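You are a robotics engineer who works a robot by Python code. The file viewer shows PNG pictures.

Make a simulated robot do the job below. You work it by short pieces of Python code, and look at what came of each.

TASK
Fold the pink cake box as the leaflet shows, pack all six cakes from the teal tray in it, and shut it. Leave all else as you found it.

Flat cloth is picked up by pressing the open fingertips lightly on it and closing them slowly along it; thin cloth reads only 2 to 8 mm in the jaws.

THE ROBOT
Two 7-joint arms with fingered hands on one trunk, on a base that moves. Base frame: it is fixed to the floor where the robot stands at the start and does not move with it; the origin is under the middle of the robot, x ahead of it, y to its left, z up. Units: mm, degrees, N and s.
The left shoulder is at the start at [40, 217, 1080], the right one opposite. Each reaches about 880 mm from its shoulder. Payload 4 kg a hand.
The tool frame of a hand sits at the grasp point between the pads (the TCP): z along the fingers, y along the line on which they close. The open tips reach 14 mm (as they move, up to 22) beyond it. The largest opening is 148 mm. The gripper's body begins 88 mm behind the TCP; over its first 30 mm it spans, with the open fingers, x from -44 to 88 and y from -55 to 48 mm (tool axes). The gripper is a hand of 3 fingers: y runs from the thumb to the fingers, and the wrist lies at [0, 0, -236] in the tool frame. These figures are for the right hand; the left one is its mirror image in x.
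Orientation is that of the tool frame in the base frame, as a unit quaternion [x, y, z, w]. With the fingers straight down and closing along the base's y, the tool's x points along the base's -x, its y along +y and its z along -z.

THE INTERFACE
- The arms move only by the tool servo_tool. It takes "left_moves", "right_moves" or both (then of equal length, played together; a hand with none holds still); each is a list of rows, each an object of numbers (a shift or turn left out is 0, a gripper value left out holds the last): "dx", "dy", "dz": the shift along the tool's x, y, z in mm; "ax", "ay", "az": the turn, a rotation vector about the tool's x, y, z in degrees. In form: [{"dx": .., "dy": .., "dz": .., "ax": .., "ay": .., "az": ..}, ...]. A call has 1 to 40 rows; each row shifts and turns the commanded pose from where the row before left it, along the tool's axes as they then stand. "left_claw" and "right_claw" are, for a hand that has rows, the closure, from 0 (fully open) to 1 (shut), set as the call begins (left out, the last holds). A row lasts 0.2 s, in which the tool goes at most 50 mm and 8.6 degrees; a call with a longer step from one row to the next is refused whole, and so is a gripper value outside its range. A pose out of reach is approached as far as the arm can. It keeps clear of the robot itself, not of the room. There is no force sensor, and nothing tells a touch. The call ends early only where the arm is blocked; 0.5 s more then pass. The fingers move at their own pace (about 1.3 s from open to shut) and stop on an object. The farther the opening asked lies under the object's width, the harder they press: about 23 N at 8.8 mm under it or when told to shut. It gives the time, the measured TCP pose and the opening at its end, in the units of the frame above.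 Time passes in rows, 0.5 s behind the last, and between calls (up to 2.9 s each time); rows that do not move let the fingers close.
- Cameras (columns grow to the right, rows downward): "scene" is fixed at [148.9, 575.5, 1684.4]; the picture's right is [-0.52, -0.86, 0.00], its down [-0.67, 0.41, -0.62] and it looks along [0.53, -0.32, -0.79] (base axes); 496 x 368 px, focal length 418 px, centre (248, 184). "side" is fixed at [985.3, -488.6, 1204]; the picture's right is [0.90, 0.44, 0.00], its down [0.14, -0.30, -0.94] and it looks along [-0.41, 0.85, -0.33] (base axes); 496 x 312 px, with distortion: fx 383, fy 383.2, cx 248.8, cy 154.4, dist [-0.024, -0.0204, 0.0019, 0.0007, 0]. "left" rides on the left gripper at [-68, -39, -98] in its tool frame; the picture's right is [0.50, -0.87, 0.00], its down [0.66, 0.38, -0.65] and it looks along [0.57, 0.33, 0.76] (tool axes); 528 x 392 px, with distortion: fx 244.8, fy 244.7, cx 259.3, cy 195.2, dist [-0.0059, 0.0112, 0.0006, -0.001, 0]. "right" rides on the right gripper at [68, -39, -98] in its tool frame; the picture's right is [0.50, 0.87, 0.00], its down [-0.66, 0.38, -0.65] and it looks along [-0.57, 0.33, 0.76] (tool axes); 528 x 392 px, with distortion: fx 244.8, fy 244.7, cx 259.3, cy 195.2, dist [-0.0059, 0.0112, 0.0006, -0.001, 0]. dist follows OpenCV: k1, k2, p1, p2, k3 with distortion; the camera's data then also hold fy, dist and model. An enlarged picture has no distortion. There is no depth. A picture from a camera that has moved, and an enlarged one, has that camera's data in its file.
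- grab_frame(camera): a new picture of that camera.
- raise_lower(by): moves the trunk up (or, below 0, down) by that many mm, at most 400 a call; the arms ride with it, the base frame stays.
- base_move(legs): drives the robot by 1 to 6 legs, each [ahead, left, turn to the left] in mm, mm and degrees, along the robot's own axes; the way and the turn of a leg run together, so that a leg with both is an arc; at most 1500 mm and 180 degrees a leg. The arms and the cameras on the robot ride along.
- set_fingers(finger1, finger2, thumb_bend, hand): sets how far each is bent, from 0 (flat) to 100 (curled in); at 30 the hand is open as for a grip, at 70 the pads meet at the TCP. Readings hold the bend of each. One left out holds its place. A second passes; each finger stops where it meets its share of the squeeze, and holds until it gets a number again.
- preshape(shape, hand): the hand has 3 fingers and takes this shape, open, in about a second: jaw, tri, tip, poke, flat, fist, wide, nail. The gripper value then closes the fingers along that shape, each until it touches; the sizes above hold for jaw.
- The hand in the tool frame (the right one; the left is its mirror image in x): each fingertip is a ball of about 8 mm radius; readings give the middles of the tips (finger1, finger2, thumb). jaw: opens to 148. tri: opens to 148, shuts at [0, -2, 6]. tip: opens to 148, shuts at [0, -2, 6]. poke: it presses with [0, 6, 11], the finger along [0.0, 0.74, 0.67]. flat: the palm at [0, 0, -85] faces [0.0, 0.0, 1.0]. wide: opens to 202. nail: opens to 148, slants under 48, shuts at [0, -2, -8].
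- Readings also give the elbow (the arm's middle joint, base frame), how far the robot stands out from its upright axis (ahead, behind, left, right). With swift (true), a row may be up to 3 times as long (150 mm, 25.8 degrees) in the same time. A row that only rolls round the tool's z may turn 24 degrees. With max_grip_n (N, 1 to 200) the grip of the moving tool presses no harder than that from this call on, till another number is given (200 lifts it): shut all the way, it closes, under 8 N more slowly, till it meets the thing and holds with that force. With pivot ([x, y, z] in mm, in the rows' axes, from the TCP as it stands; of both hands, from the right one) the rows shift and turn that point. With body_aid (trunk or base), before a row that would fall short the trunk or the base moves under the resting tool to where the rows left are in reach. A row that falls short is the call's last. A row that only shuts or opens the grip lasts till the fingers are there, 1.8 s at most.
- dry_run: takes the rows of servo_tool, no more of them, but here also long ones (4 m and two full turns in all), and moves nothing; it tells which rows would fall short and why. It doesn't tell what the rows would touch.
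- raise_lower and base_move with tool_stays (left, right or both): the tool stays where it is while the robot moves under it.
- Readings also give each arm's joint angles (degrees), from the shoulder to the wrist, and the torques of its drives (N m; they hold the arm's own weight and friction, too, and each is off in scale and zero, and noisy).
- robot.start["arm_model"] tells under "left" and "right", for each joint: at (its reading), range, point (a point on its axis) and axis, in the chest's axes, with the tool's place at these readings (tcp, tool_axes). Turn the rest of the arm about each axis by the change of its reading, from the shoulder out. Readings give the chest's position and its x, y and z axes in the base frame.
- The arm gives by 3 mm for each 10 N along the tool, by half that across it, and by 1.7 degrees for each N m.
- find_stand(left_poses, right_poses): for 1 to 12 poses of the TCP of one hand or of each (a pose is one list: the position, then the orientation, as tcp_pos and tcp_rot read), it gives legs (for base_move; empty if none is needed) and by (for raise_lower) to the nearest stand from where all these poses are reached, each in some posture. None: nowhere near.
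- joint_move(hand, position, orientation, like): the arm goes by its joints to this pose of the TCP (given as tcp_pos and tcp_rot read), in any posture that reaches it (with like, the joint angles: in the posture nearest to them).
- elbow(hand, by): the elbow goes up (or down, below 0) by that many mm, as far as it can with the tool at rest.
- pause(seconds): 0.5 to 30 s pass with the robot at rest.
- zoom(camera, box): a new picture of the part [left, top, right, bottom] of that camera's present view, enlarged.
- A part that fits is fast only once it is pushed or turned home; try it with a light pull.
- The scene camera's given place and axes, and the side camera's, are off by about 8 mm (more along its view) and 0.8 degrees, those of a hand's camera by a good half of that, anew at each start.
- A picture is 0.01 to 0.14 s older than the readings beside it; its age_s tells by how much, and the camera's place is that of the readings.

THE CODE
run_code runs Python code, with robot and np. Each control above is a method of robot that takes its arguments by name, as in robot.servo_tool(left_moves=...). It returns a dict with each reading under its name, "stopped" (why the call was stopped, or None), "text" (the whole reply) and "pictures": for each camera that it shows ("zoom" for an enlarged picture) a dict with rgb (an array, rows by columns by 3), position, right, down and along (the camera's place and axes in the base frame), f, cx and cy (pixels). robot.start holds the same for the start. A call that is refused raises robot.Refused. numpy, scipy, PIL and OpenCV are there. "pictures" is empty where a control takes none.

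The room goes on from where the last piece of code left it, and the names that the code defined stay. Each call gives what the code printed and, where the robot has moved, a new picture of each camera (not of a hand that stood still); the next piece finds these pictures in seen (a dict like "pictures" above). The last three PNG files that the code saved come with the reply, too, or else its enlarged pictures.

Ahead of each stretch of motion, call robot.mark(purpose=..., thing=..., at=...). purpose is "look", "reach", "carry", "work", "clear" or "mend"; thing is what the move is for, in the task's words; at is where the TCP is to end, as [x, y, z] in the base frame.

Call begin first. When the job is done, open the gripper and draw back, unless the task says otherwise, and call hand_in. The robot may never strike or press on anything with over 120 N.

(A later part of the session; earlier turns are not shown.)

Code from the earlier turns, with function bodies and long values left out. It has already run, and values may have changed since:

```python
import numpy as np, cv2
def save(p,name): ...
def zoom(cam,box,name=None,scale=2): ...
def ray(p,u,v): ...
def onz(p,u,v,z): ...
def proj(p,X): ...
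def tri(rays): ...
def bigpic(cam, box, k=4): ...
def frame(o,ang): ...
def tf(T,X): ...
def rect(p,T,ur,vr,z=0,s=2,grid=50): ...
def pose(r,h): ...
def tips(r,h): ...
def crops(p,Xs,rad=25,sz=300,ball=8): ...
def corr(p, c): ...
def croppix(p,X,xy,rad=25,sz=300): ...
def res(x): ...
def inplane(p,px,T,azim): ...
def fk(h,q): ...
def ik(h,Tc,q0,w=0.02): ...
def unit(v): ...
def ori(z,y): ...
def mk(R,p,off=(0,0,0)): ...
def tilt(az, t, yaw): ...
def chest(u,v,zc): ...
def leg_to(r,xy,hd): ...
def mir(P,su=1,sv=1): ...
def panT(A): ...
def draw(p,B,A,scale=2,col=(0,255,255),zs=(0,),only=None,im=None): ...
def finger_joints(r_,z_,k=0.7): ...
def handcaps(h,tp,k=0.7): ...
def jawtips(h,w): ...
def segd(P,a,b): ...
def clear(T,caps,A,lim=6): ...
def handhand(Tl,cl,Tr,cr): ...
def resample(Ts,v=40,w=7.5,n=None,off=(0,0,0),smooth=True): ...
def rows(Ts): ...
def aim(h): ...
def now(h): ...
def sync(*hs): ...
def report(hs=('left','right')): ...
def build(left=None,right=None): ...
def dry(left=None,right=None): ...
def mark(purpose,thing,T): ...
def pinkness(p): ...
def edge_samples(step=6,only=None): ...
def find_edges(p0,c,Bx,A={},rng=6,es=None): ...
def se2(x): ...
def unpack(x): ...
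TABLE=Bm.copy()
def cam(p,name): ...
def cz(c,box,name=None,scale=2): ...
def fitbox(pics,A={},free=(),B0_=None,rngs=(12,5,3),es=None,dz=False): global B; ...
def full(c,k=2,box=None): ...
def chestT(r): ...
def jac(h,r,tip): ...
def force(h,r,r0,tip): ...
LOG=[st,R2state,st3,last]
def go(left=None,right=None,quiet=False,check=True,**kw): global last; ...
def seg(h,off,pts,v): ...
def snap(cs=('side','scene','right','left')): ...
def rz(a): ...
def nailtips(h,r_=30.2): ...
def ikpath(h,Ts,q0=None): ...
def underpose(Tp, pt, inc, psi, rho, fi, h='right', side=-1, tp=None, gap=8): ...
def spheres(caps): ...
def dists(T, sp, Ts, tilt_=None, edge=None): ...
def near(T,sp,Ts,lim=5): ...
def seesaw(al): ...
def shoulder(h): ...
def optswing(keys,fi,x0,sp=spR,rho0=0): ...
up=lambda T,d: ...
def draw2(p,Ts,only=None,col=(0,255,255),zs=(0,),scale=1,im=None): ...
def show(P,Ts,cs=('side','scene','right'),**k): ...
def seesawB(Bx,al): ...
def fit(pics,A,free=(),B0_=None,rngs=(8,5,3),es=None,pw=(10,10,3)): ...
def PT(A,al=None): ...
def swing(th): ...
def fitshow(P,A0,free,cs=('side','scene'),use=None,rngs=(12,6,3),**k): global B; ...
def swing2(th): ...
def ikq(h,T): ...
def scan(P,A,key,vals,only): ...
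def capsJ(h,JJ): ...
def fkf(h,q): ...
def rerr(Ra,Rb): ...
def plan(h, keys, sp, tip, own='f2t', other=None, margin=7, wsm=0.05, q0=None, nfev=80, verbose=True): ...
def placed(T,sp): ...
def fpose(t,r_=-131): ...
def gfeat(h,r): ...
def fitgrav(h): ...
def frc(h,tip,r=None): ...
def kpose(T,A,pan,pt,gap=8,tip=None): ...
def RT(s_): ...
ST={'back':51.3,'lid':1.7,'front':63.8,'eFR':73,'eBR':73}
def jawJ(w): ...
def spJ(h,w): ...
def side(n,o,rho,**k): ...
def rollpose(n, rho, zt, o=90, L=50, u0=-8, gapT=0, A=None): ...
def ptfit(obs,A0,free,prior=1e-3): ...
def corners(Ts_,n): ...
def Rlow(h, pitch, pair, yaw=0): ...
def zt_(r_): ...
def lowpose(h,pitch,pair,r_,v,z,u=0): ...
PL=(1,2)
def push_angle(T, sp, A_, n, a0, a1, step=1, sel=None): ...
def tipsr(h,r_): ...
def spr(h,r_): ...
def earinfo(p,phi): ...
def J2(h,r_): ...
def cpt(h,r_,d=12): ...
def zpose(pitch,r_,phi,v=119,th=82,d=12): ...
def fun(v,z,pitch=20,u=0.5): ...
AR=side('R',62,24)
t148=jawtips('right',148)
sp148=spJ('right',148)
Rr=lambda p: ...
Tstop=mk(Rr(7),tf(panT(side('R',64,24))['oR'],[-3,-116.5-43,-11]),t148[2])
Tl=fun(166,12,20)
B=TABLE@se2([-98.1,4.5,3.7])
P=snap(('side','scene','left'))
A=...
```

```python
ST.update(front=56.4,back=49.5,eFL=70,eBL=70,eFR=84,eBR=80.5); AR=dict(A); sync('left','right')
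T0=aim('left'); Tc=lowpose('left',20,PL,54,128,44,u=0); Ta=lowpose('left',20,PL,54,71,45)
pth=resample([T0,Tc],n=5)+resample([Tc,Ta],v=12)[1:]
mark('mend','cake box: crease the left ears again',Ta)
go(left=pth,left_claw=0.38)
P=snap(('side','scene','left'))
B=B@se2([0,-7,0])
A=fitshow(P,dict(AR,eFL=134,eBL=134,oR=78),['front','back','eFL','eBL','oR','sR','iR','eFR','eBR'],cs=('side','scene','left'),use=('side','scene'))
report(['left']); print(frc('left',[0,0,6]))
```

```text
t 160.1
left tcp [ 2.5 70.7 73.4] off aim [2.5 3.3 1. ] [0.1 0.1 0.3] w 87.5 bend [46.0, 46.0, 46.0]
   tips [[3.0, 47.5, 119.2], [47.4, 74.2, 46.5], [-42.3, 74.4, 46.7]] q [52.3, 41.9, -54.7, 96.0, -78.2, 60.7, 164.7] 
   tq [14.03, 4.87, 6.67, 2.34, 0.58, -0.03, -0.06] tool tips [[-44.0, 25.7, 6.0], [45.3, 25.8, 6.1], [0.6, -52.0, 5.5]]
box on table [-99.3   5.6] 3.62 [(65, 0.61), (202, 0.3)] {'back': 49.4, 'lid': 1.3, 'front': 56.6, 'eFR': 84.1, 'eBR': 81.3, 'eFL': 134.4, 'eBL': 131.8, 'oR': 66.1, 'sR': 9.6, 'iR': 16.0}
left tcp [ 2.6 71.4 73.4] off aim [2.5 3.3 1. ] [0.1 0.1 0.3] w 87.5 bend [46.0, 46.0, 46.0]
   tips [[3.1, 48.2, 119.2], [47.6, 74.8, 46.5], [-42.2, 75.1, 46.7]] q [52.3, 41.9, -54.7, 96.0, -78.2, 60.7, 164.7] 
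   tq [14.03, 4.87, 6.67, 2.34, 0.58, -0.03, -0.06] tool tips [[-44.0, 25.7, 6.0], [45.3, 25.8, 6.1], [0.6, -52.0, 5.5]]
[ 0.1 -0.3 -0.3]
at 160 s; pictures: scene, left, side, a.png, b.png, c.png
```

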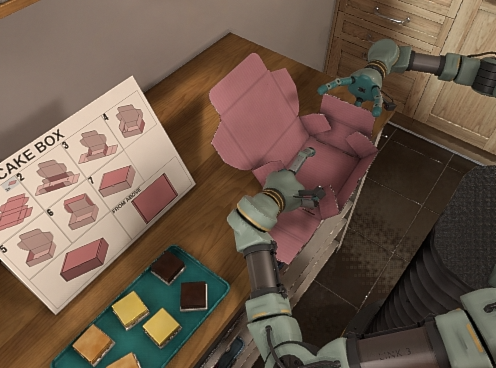

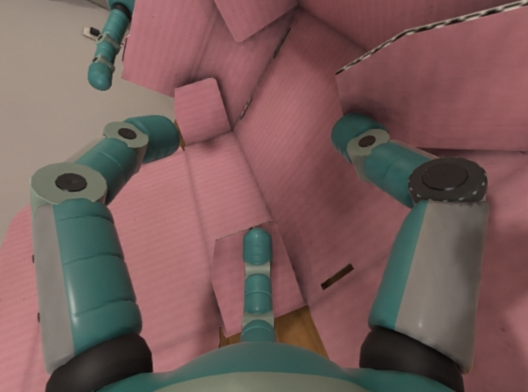

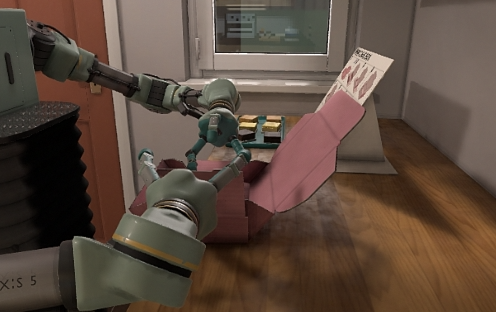

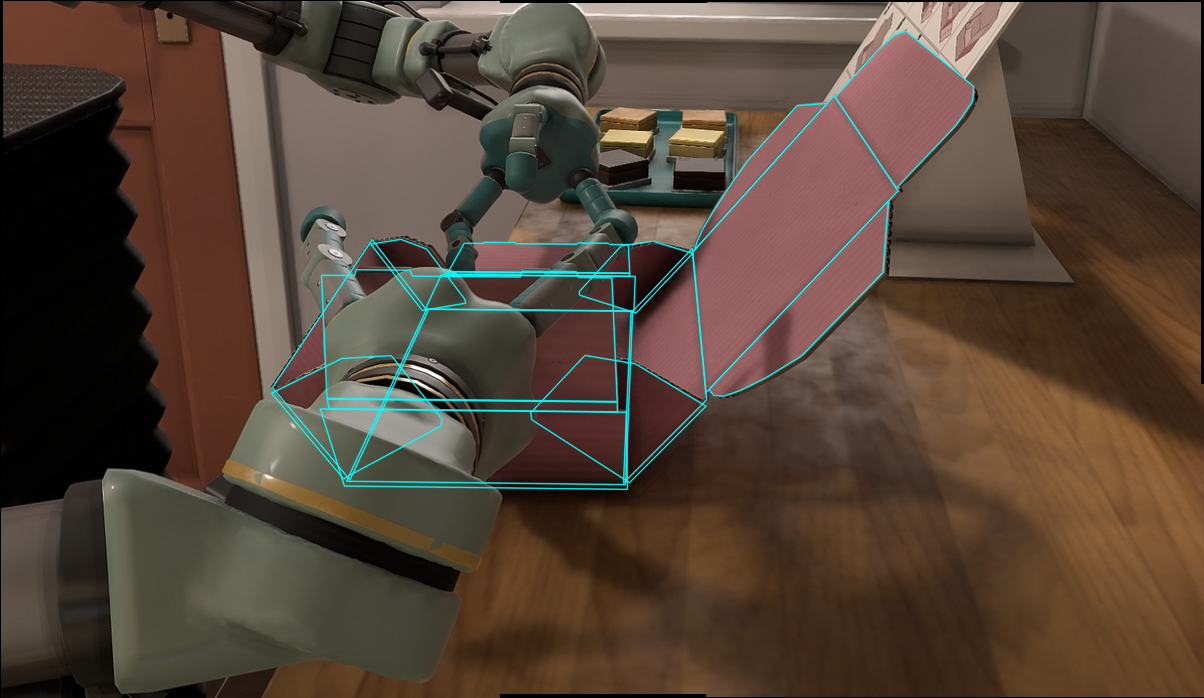

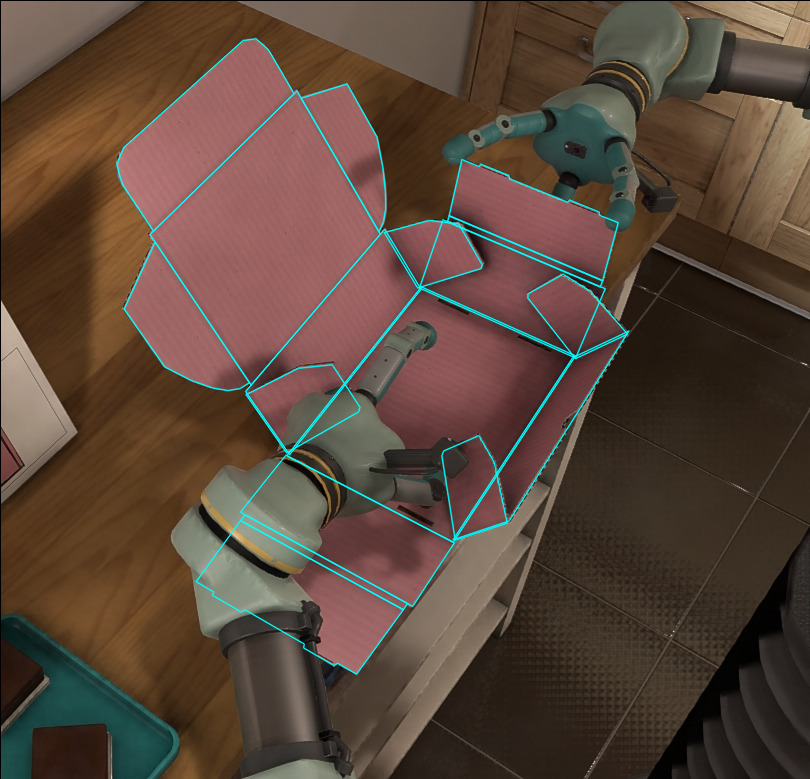

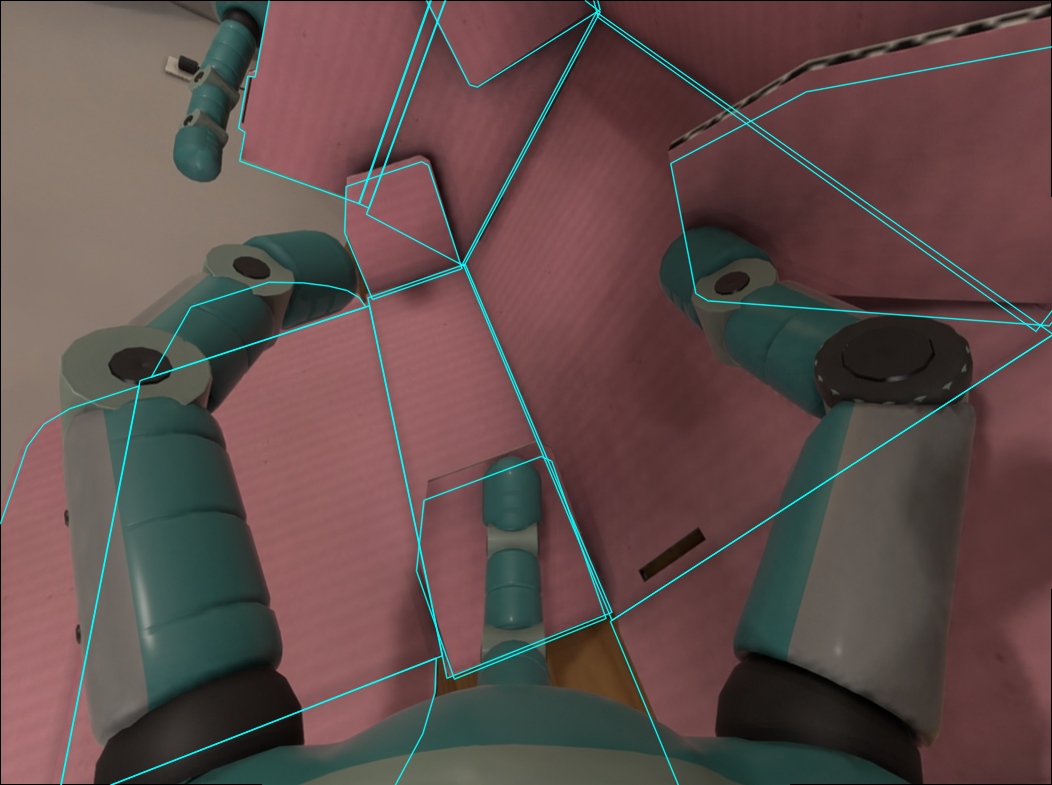

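```python
AR=dict(A); ST.update(front=56.6,back=49.4)
last=robot.set_fingers(finger2=22,thumb_bend=21,hand='left'); LOG.append(last); report(['left'])
sync('left'); T0=aim('left'); Tz0=mk(Rlow('left',12,PL),[1,82,137])
go(left=resample([T0,up(T0,[0,0,25]),Tz0],v=[12,20]),quiet=True)
last=robot.set_fingers(finger2=0,thumb_bend=0,hand='left'); LOG.append(last); report(['left'])
P=snap(('side','scene','left'))
A=fitshow(P,dict(AR,eFL=90,eBL=90),['front','back','eFL','eBL'],cs=('side','scene','left'),use=('side','scene'))
```

```text
left tcp [ 2.8 71.7 73.4] off aim [2.7 3.6 1. ] [0.1 0.  0.3] w 88.6 bend [46.0, 35.0, 35.0]
   tips [[3.6, 48.0, 121.2], [64.0, 76.9, 37.7], [-54.5, 75.0, 39.0]] q [52.3, 41.9, -54.7, 96.1, -78.3, 60.7, 164.7] 
   tq [13.75, 4.13, 6.58, 3.04, 0.56, -0.06, 0.01] tool tips [[-45.6, 27.1, 5.8], [61.1, 35.4, 7.7], [0.4, -66.4, 8.5]]
left tcp [ -0.8  81.5 135.4] off aim [-1.8 -0.5 -1.6] [-0.3 -0.3 -0.2] w 131.8 bend [46.0, 10.0, 0.0]
   tips [[-0.5, 65.1, 186.2], [88.4, 96.6, 86.4], [-96.6, 107.6, 83.5]] q [51.6, 43.3, -48.4, 97.9, -70.6, 61.5, 162.7] 
   tq [14.41, 4.82, 6.68, 2.77, 0.55, -0.07, 0.02] tool tips [[-45.6, 27.1, 5.8], [89.1, 51.2, -4.9], [0.1, -111.1, -14.8]]
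box on table [-99.3   5.8] 3.54 [(76, 0.53), (202, 0.3)] {'back': 43.8, 'lid': 1.3, 'front': 53.6, 'eFR': 84.1, 'eBR': 81.3, 'eFL': 88.1, 'eBL': 78.3, 'oR': 66.1, 'sR': 9.6, 'iR': 16.0}
at 165 s; pictures: scene, left, side, a.png, b.png, c.png
```

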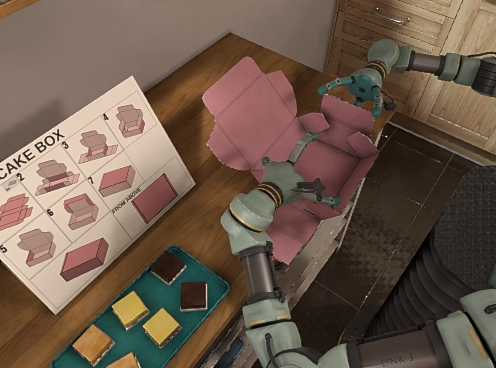

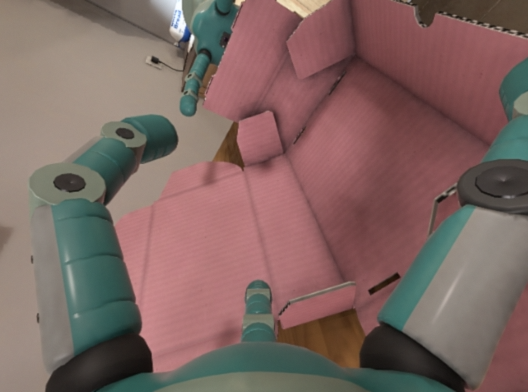

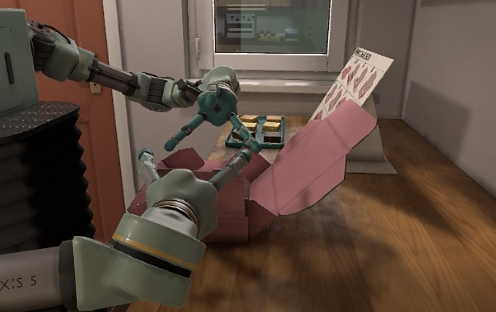

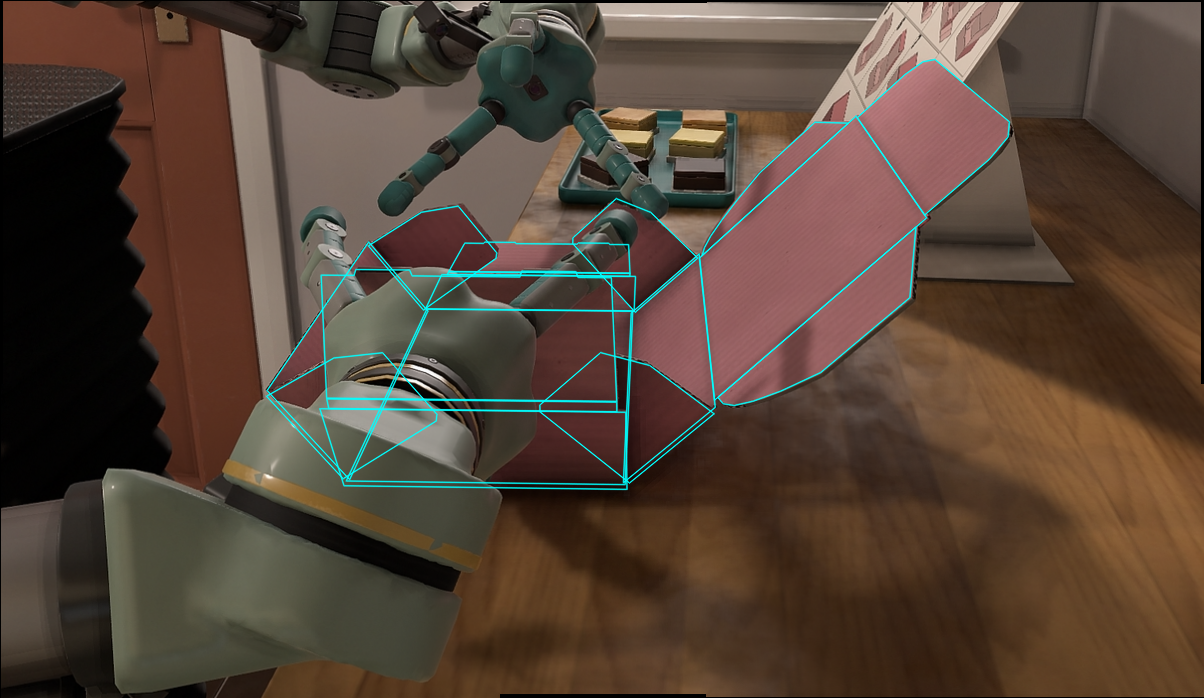

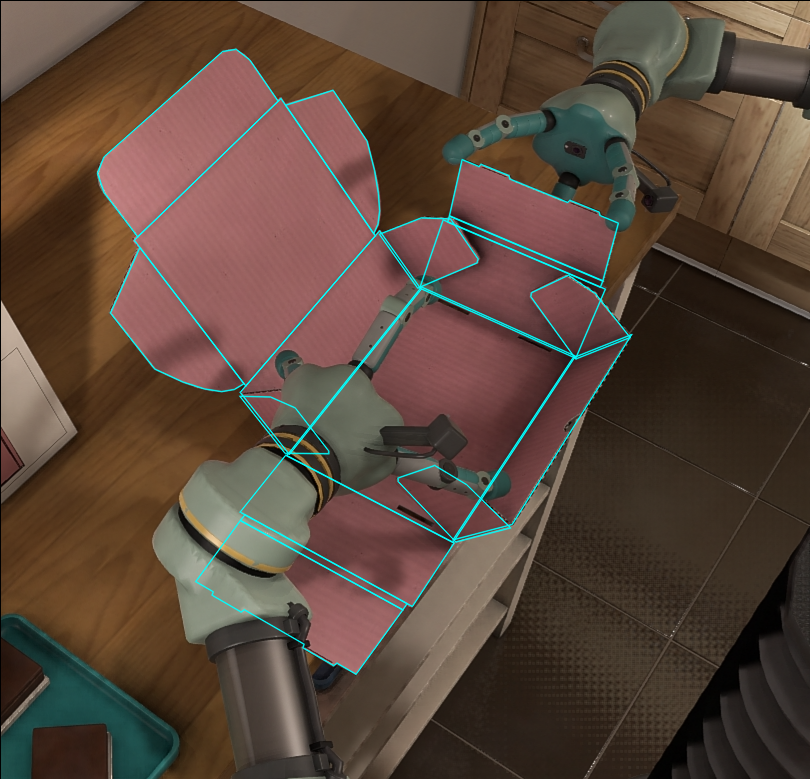

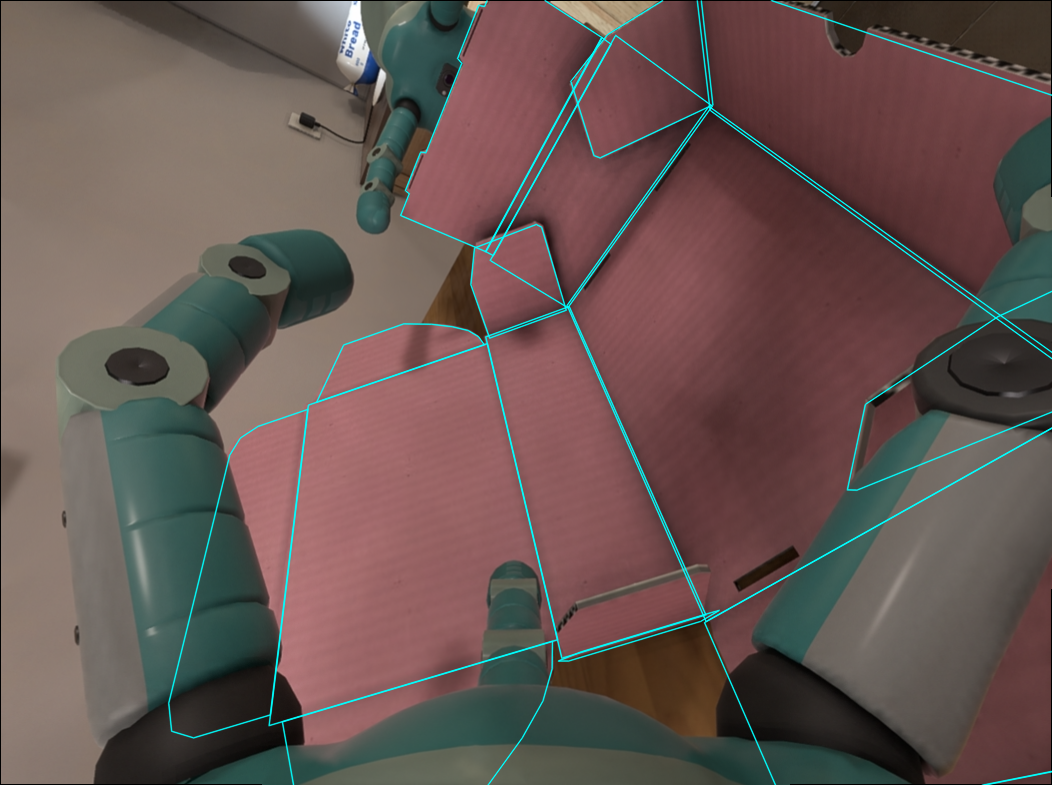

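```python
last=robot.pause(seconds=0.8); LOG.append(last); report(['left']); print(frc('left',[0,0,-10]))
P=snap(('side','scene','left'))
A=fitshow(P,dict(A,eBL=96),['front','back','eFL','eBL'],cs=('side','scene','left'),use=('side','scene','left'),rngs=(6,4,3))
print(near(now('left'),spheres(handcaps('left',last['left_fingertips'],0.55)),panT(A),12))
```

```text
left tcp [ -1.   81.4 135.4] off aim [-1.9 -0.4 -1.6] [-0.3 -0.3 -0.2] w 131.8 bend [46.0, 0.0, 0.0]
   tips [[-0.6, 65.0, 186.2], [96.7, 106.7, 83.4], [-96.8, 107.4, 83.5]] q [51.6, 43.3, -48.4, 97.9, -70.6, 61.5, 162.7] 
   tq [14.07, 4.78, 6.77, 2.45, 0.66, -0.07, -0.02] tool tips [[-45.6, 27.1, 5.8], [97.7, 56.0, -14.2], [0.1, -111.1, -14.8]]
[-0.   0.6 -0.8]
box on table [-99.3   5.7] 3.56 [(81, 0.57), (202, 0.33), (53, 0.46)] {'back': 43.8, 'lid': 1.3, 'front': 53.6, 'eFR': 84.1, 'eBR': 81.3, 'eFL': 86.0, 'eBL': 83.5, 'oR': 66.1, 'sR': 9.6, 'iR': 16.0}
{('f2m', 'eFL'): 8.2, ('f2t', 'eFL'): 9.3, ('f1m', 'eBL'): 4.7, ('f1t', 'eBL'): 5.4}
at 166 s; pictures: scene, side, a.png, b.png, c.png
```

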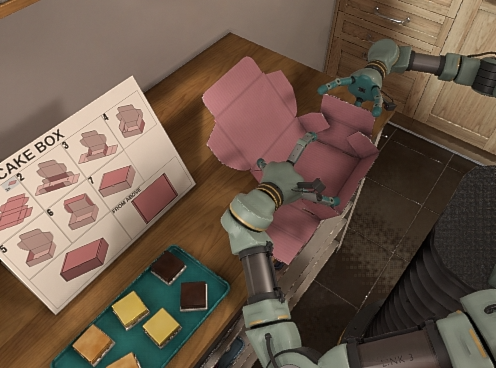

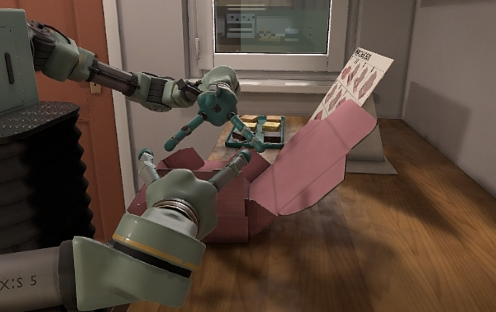

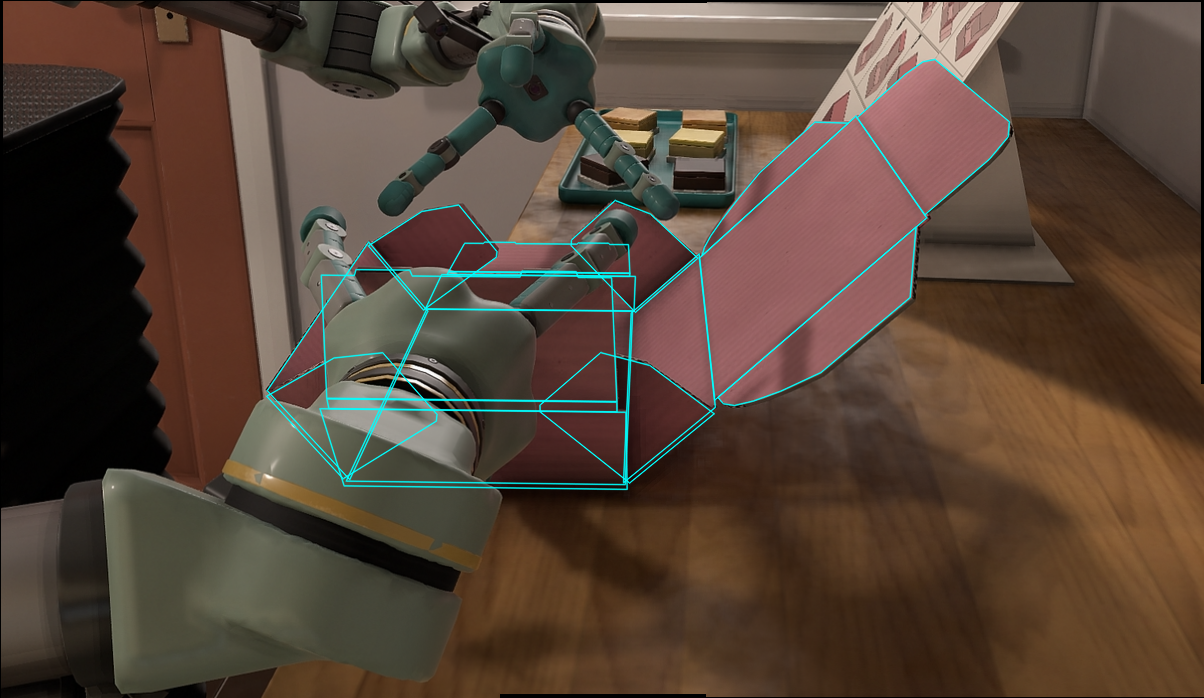

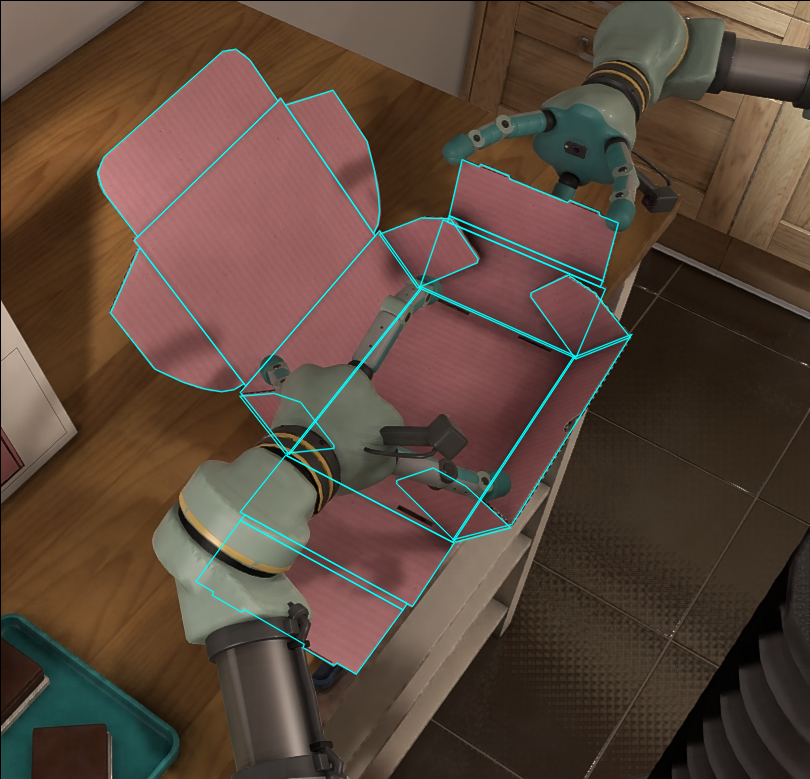

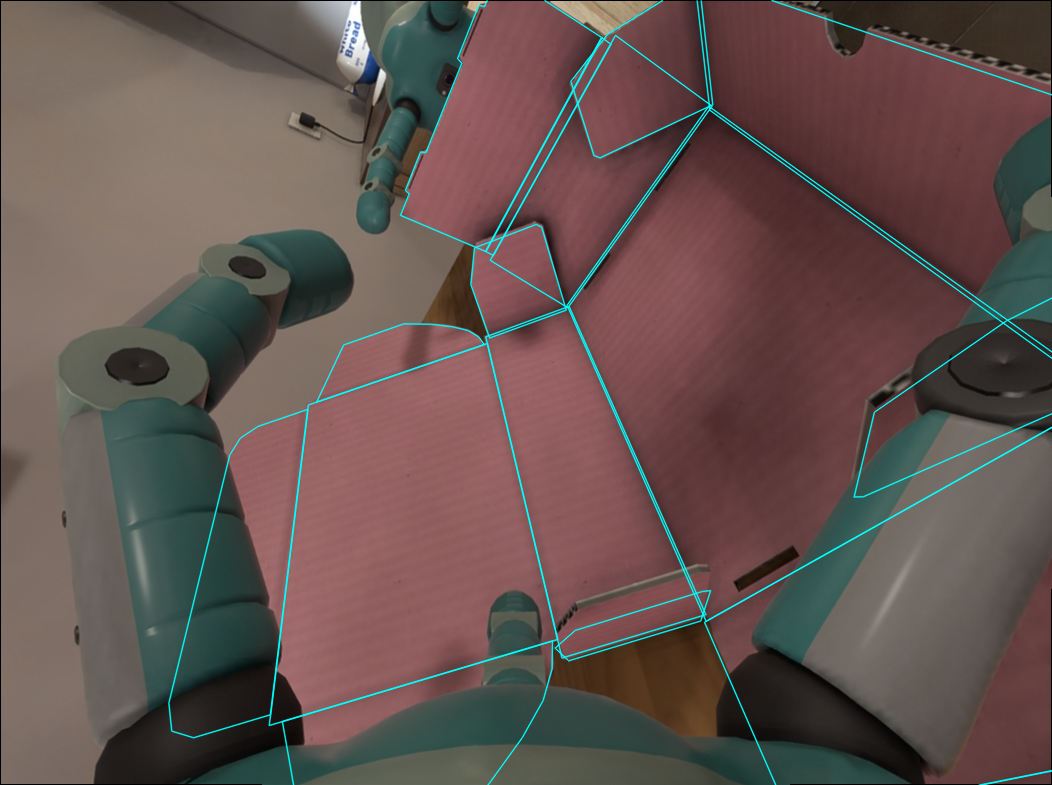

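```python
ST.update(front=53.6,back=43.8,eFL=87,eBL=87); AR=dict(A,eFL=87,eBL=87); sync('left')
def zpose2(r_,pf,pb,u0,v=116,d=7,th=88,pitch=12):
    Ts=panT(dict(AR,front=pf,back=pb,eFL=th,eBL=th)); sp=spr('left',r_); out=[]
    for k in ('eFL','eBL'):
        for z in np.arange(110,50,-0.5):
            T=mk(Rlow('left',pitch,PL),[u0,v,z],cpt('left',r_,d)[1:].mean(0)); ns,D=dists(T,sp,{k:Ts[k]})
            if D[0].min()<0: break
        j=D[0].argmin(); Q=tf(np.linalg.inv(Ts[k]),tf(T,sp[0][j])); out.append((round(float(T[2,3]),1),str(sp[2][j]),round(float(Q[1]-114)),round(float(Q[2]+1.5),1)))
    return T[:3,3].round(1),out
for a in [(113,53.6,43.8,6.5),(103,58,53,3),(92,64,63,0.5),(82,69,69,0),(65,77,77,0),(44,90,90,0)]: print(a,zpose2(*a))
```

```text
(113, 53.6, 43.8, 6.5) (array([  6.5,  85.1, 125.9]), [(128.4, 'f2t', 35, 2.9), (125.9, 'f1t', 42, -1.6)])
(103, 58, 53, 3) (array([  3. ,  93.7, 125.1]), [(125.6, 'f2t', 36, 1.1), (125.1, 'f1t', 37, 1.1)])
(92, 64, 63, 0.5) (array([  0.5, 100. , 121.3]), [(121.3, 'f2t', 33, 1.8), (121.3, 'f1t', 33, 1.8)])
(82, 69, 69, 0) (array([  0. , 107.4, 118.1]), [(118.1, 'f2t', 35, 1.8), (118.1, 'f1t', 35, 1.8)])
(65, 77, 77, 0) (array([  0. , 108.3, 109.4]), [(109.4, 'f2t', 36, 2.2), (109.4, 'f1t', 36, 2.2)])
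(44, 90, 90, 0) (array([  0. , 111.2,  93.9]), [(93.9, 'f2t', 34, -1.7), (93.9, 'f1t', 34, -1.7)])
at 166 s; pictures: none, as the robot has not moved
```

```python
Rz_=Rlow('left',12,PL); Ta=mk(Rz_,[8,83,116])
mark('work','cake box: lever front and back walls upright by the left ears',mk(Rz_,[0,108,84]))
go(left=resample([aim('left'),mk(Rz_,[8,83,130]),Ta],v=[7,6])); print(frc('left',[0,0,-10]))
P=snap(('side','scene','left'))
A=fitshow(P,dict(AR),['front','back','eFL','eBL'],cs=('side','scene','left'),use=('side','scene'))
print(near(now('left'),spheres(handcaps('left',last['left_fingertips'],0.55)),panT(A),8))
```

```text
t 167.2
left tcp [  8.7  81.7 120.2] off aim [ 0.7 -1.3  4.2] [ 0.4  1.  -0.2] w 131.9 bend [46.0, 0.0, 1.0]
   tips [[10.2, 64.6, 170.8], [105.5, 106.9, 67.8], [-88.7, 106.7, 70.1]] q [51.5, 42.2, -49.4, 94.4, -70.5, 63.2, 160.1] 
   tq [11.99, 5.63, 3.95, 2.44, -0.81, -0.25, -0.42] tool tips [[-45.6, 27.1, 5.8], [96.5, 57.0, -14.0], [0.1, -111.6, -13.1]]
[-0.9  1.9  5.8]
box on table [-99.4   5.8] 3.5 [(64, 0.49), (197, 0.31)] {'back': 47.8, 'lid': 1.3, 'front': 59.3, 'eFR': 84.1, 'eBR': 81.3, 'eFL': 95.9, 'eBL': 82.5, 'oR': 66.1, 'sR': 9.6, 'iR': 16.0}
{('f2m', 'eFL'): 1.2, ('f2t', 'eFL'): -3.7, ('f1m', 'eBL'): -4.6, ('f1t', 'eBL'): -2.6}
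at 168 s; pictures: scene, left, side, a.png, b.png, c.png
```

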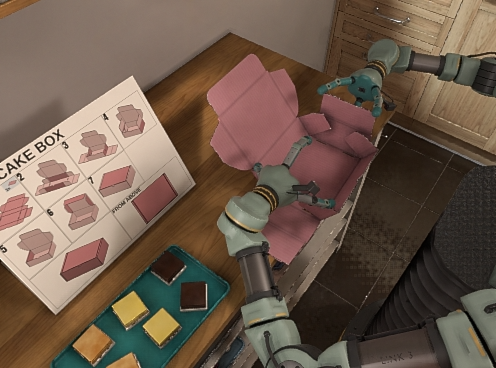

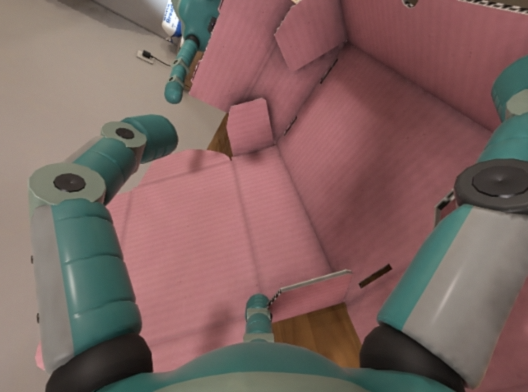

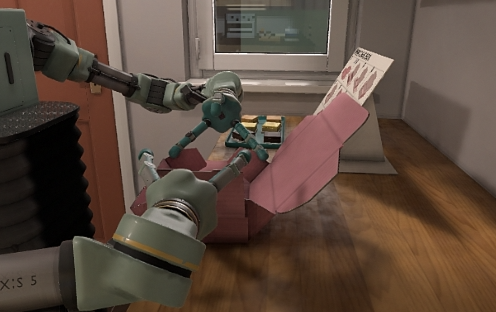

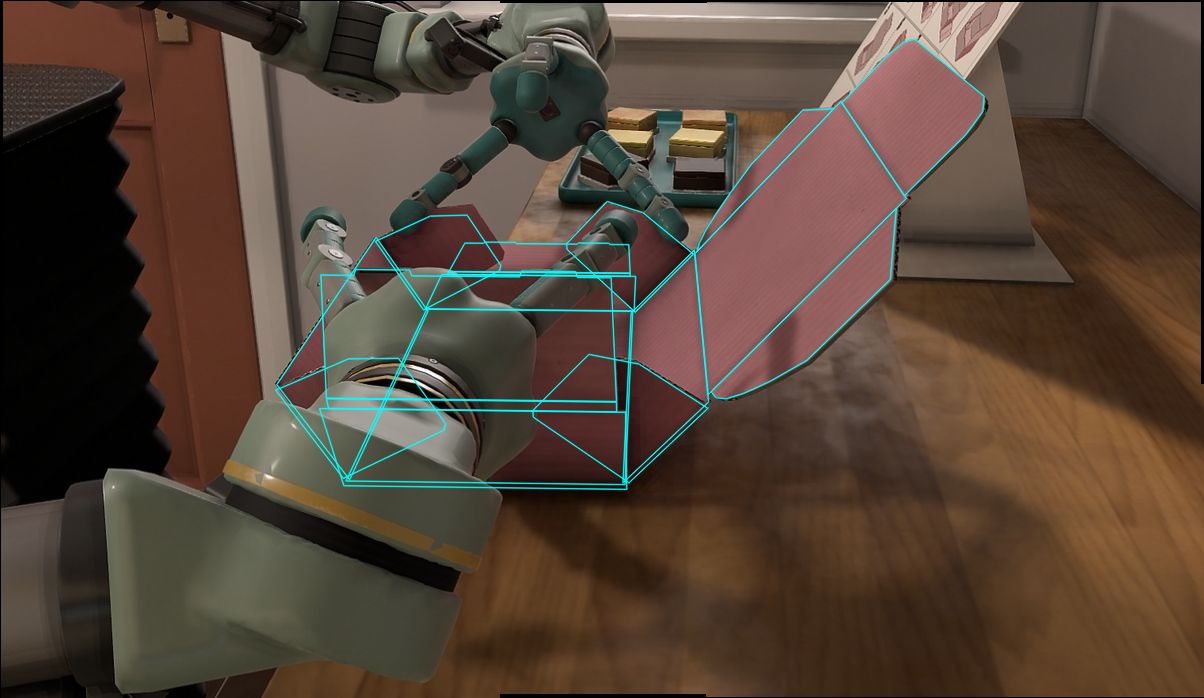

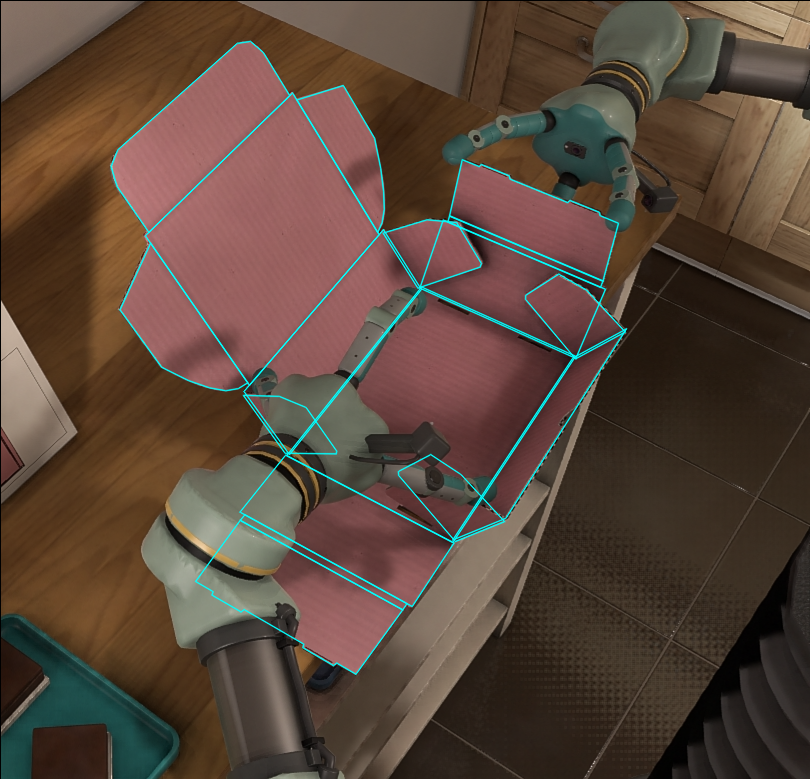

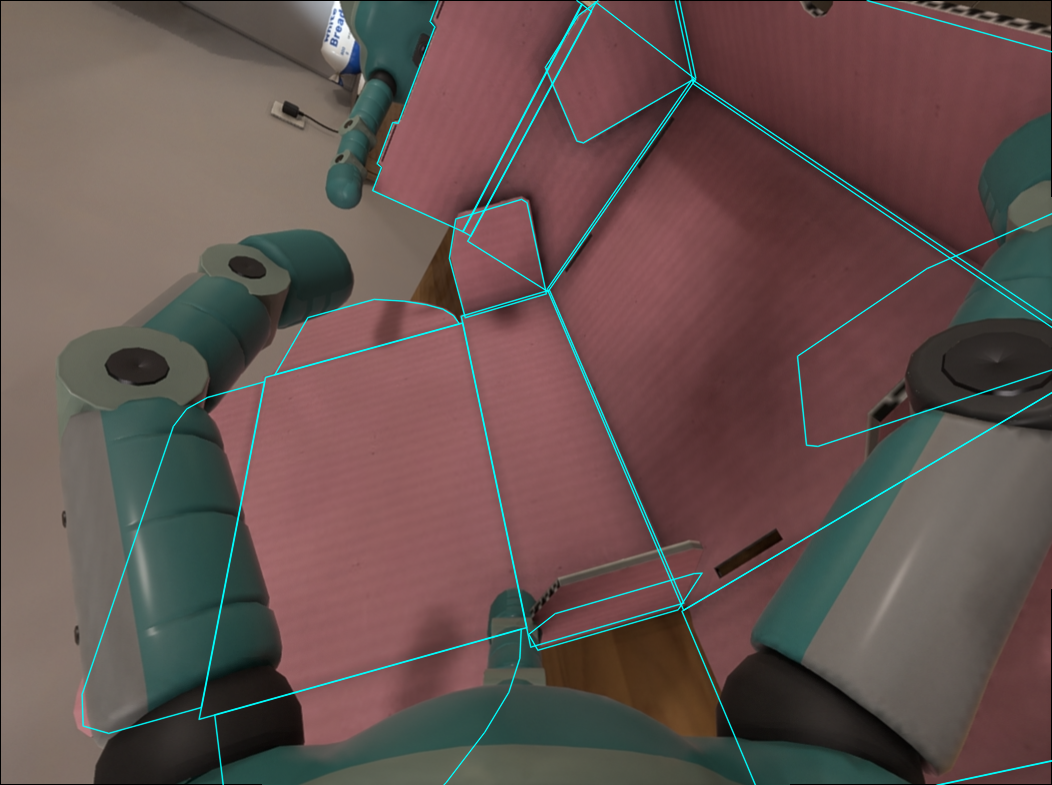

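```python
last=robot.set_fingers(finger2=11,thumb_bend=11,hand='left'); LOG.append(last)
go(left=resample([aim('left'),mk(Rz_,[3,88,110])],n=3)); print(frc('left',[0,0,-10]))
P=snap(('side','scene','left'))
A=fitshow(P,dict(AR,front=64,back=57,eFL=86,eBL=90),['front','back','eFL','eBL'],cs=('side','scene','left'),use=('side','scene','left'),rngs=(14,8,5,3))
print(near(now('left'),spheres(handcaps('left',last['left_fingertips'],0.55)),panT(A),8))
```

```text
t 169.9
left tcp [  4.1  85.3 115.3] off aim [ 1.1 -2.7  5.3] [ 0.4  0.6 -0. ] w 118.8 bend [46.0, 16.0, 20.0]
   tips [[5.3, 68.3, 165.9], [90.2, 97.4, 69.2], [-82.6, 98.6, 68.5]] q [50.4, 42.9, -49.1, 95.1, -70.2, 62.9, 159.1] 
   tq [10.52, 6.4, 3.17, 0.9, -0.92, 0.23, -0.23] tool tips [[-45.6, 27.1, 5.8], [83.8, 51.5, -2.1], [-0.3, -99.4, -2.7]]
[-0.1 -0.6  8.4]
box on table [-99.3   5.8] 3.55 [(59, 0.67), (189, 0.32), (31, 0.34)] {'back': 55.4, 'lid': 1.3, 'front': 67.0, 'eFR': 84.1, 'eBR': 81.3, 'eFL': 93.2, 'eBL': 84.3, 'oR': 66.1, 'sR': 9.6, 'iR': 16.0}
{('f2m', 'eFL'): -2.8, ('f2t', 'eFL'): -2.0, ('f1m', 'eBL'): -7.1, ('f1t', 'eBL'): -3.7}
at 170 s; pictures: scene, left, side, a.png, b.png, c.png
```

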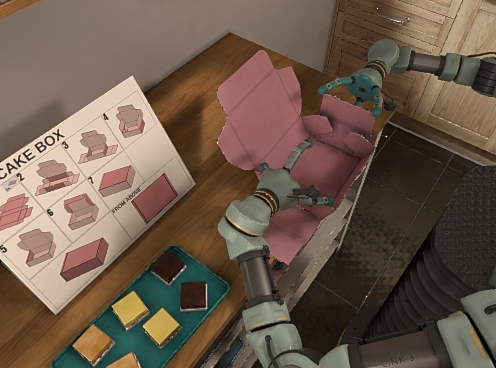

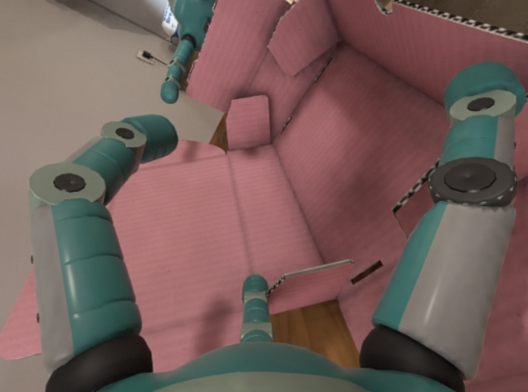

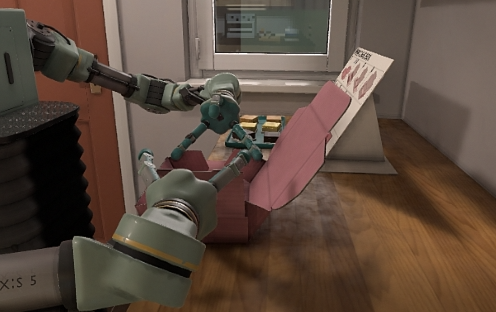

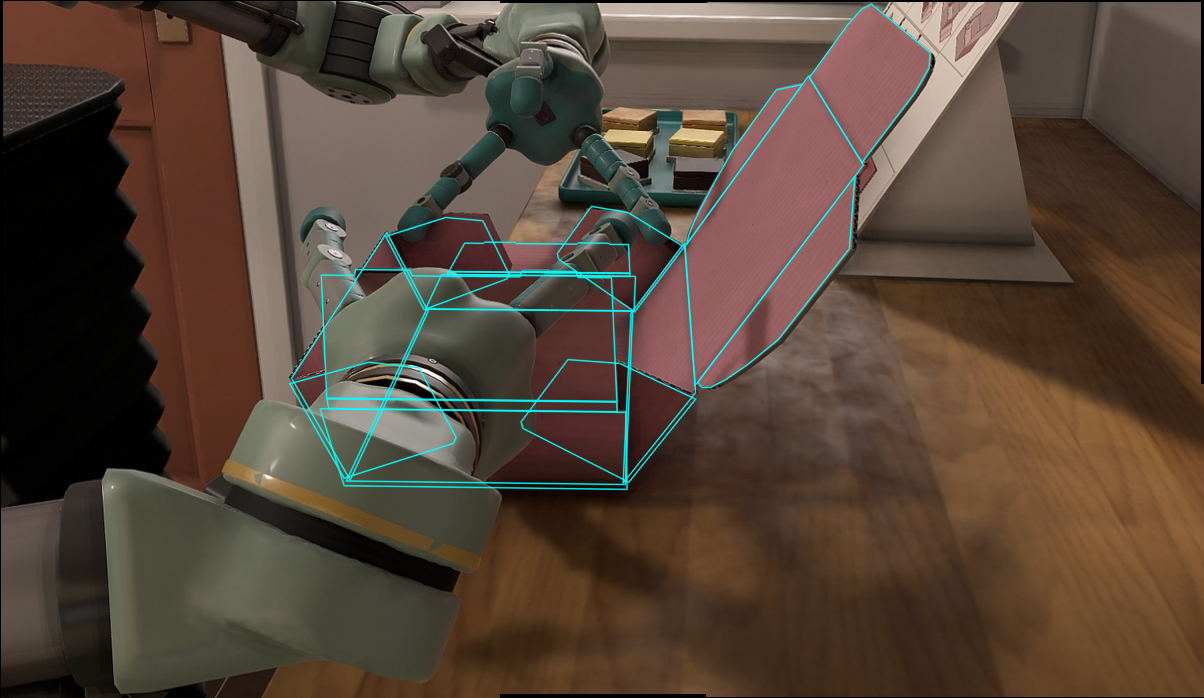

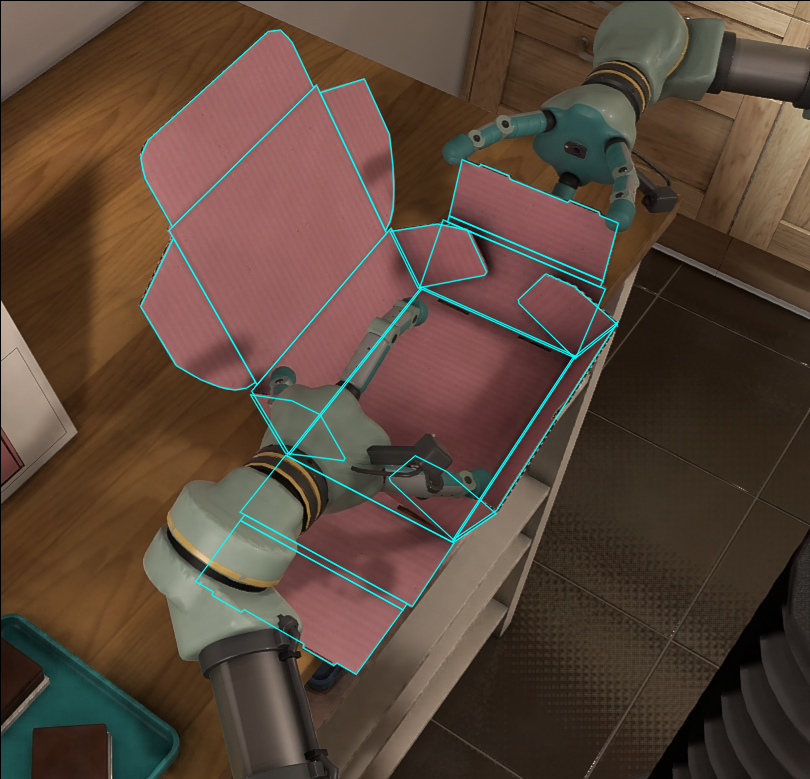

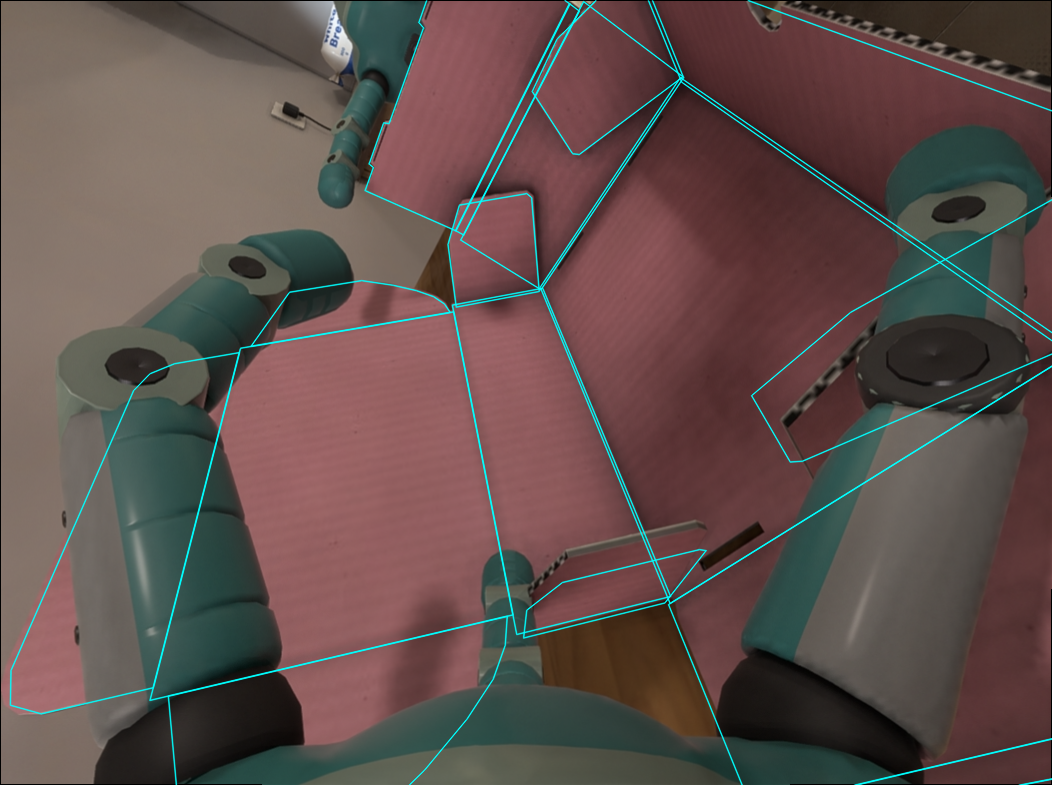

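```python
last=robot.set_fingers(finger2=24,thumb_bend=21,hand='left'); LOG.append(last)
go(left=resample([aim('left'),mk(Rz_,[0,97,101])],n=3)); print(frc('left',[0,0,-10]))
P=snap(('side','scene','left'))
A=fitshow(P,dict(AR,front=75,back=67,eFL=88,eBL=91),['front','back','eFR','eBR'],cs=('side','scene','left'),use=('side','scene'),rngs=(14,8,5,3))
print(near(now('left'),spheres(handcaps('left',last['left_fingertips'],0.55)),panT(A),8))
```

```text
t 173.1
left tcp [  0.7  95.1 105.3] off aim [ 0.7 -1.9  4.3] [ 0.3 -0.9 -0.2] w 109.7 bend [46.0, 30.0, 29.0]
   tips [[0.5, 78.1, 155.9], [73.9, 97.0, 69.5], [-74.2, 102.1, 60.4]] q [48.8, 44.0, -48.4, 95.2, -69.5, 63.2, 155.9] 
   tq [9.61, 6.38, 3.6, 1.41, -0.27, 0.61, 0.41] tool tips [[-45.6, 27.1, 5.8], [68.0, 44.6, 5.8], [0.4, -87.6, 2.7]]
[ 2.1 -1.2  7.1]
box on table [-99.5   5.9] 3.53 [(50, 0.69), (171, 0.36)] {'back': 64.5, 'lid': 1.3, 'front': 71.0, 'eFR': 82.9, 'eBR': 78.1, 'eFL': 88, 'eBL': 91, 'oR': 66.1, 'sR': 9.6, 'iR': 16.0}
{('f2m', 'eFL'): -7.3, ('f2t', 'eFL'): -8.7, ('f1m', 'eBL'): -8.9, ('f1t', 'eBL'): -8.5}
at 173 s; pictures: scene, left, side, a.png, b.png, c.png
```

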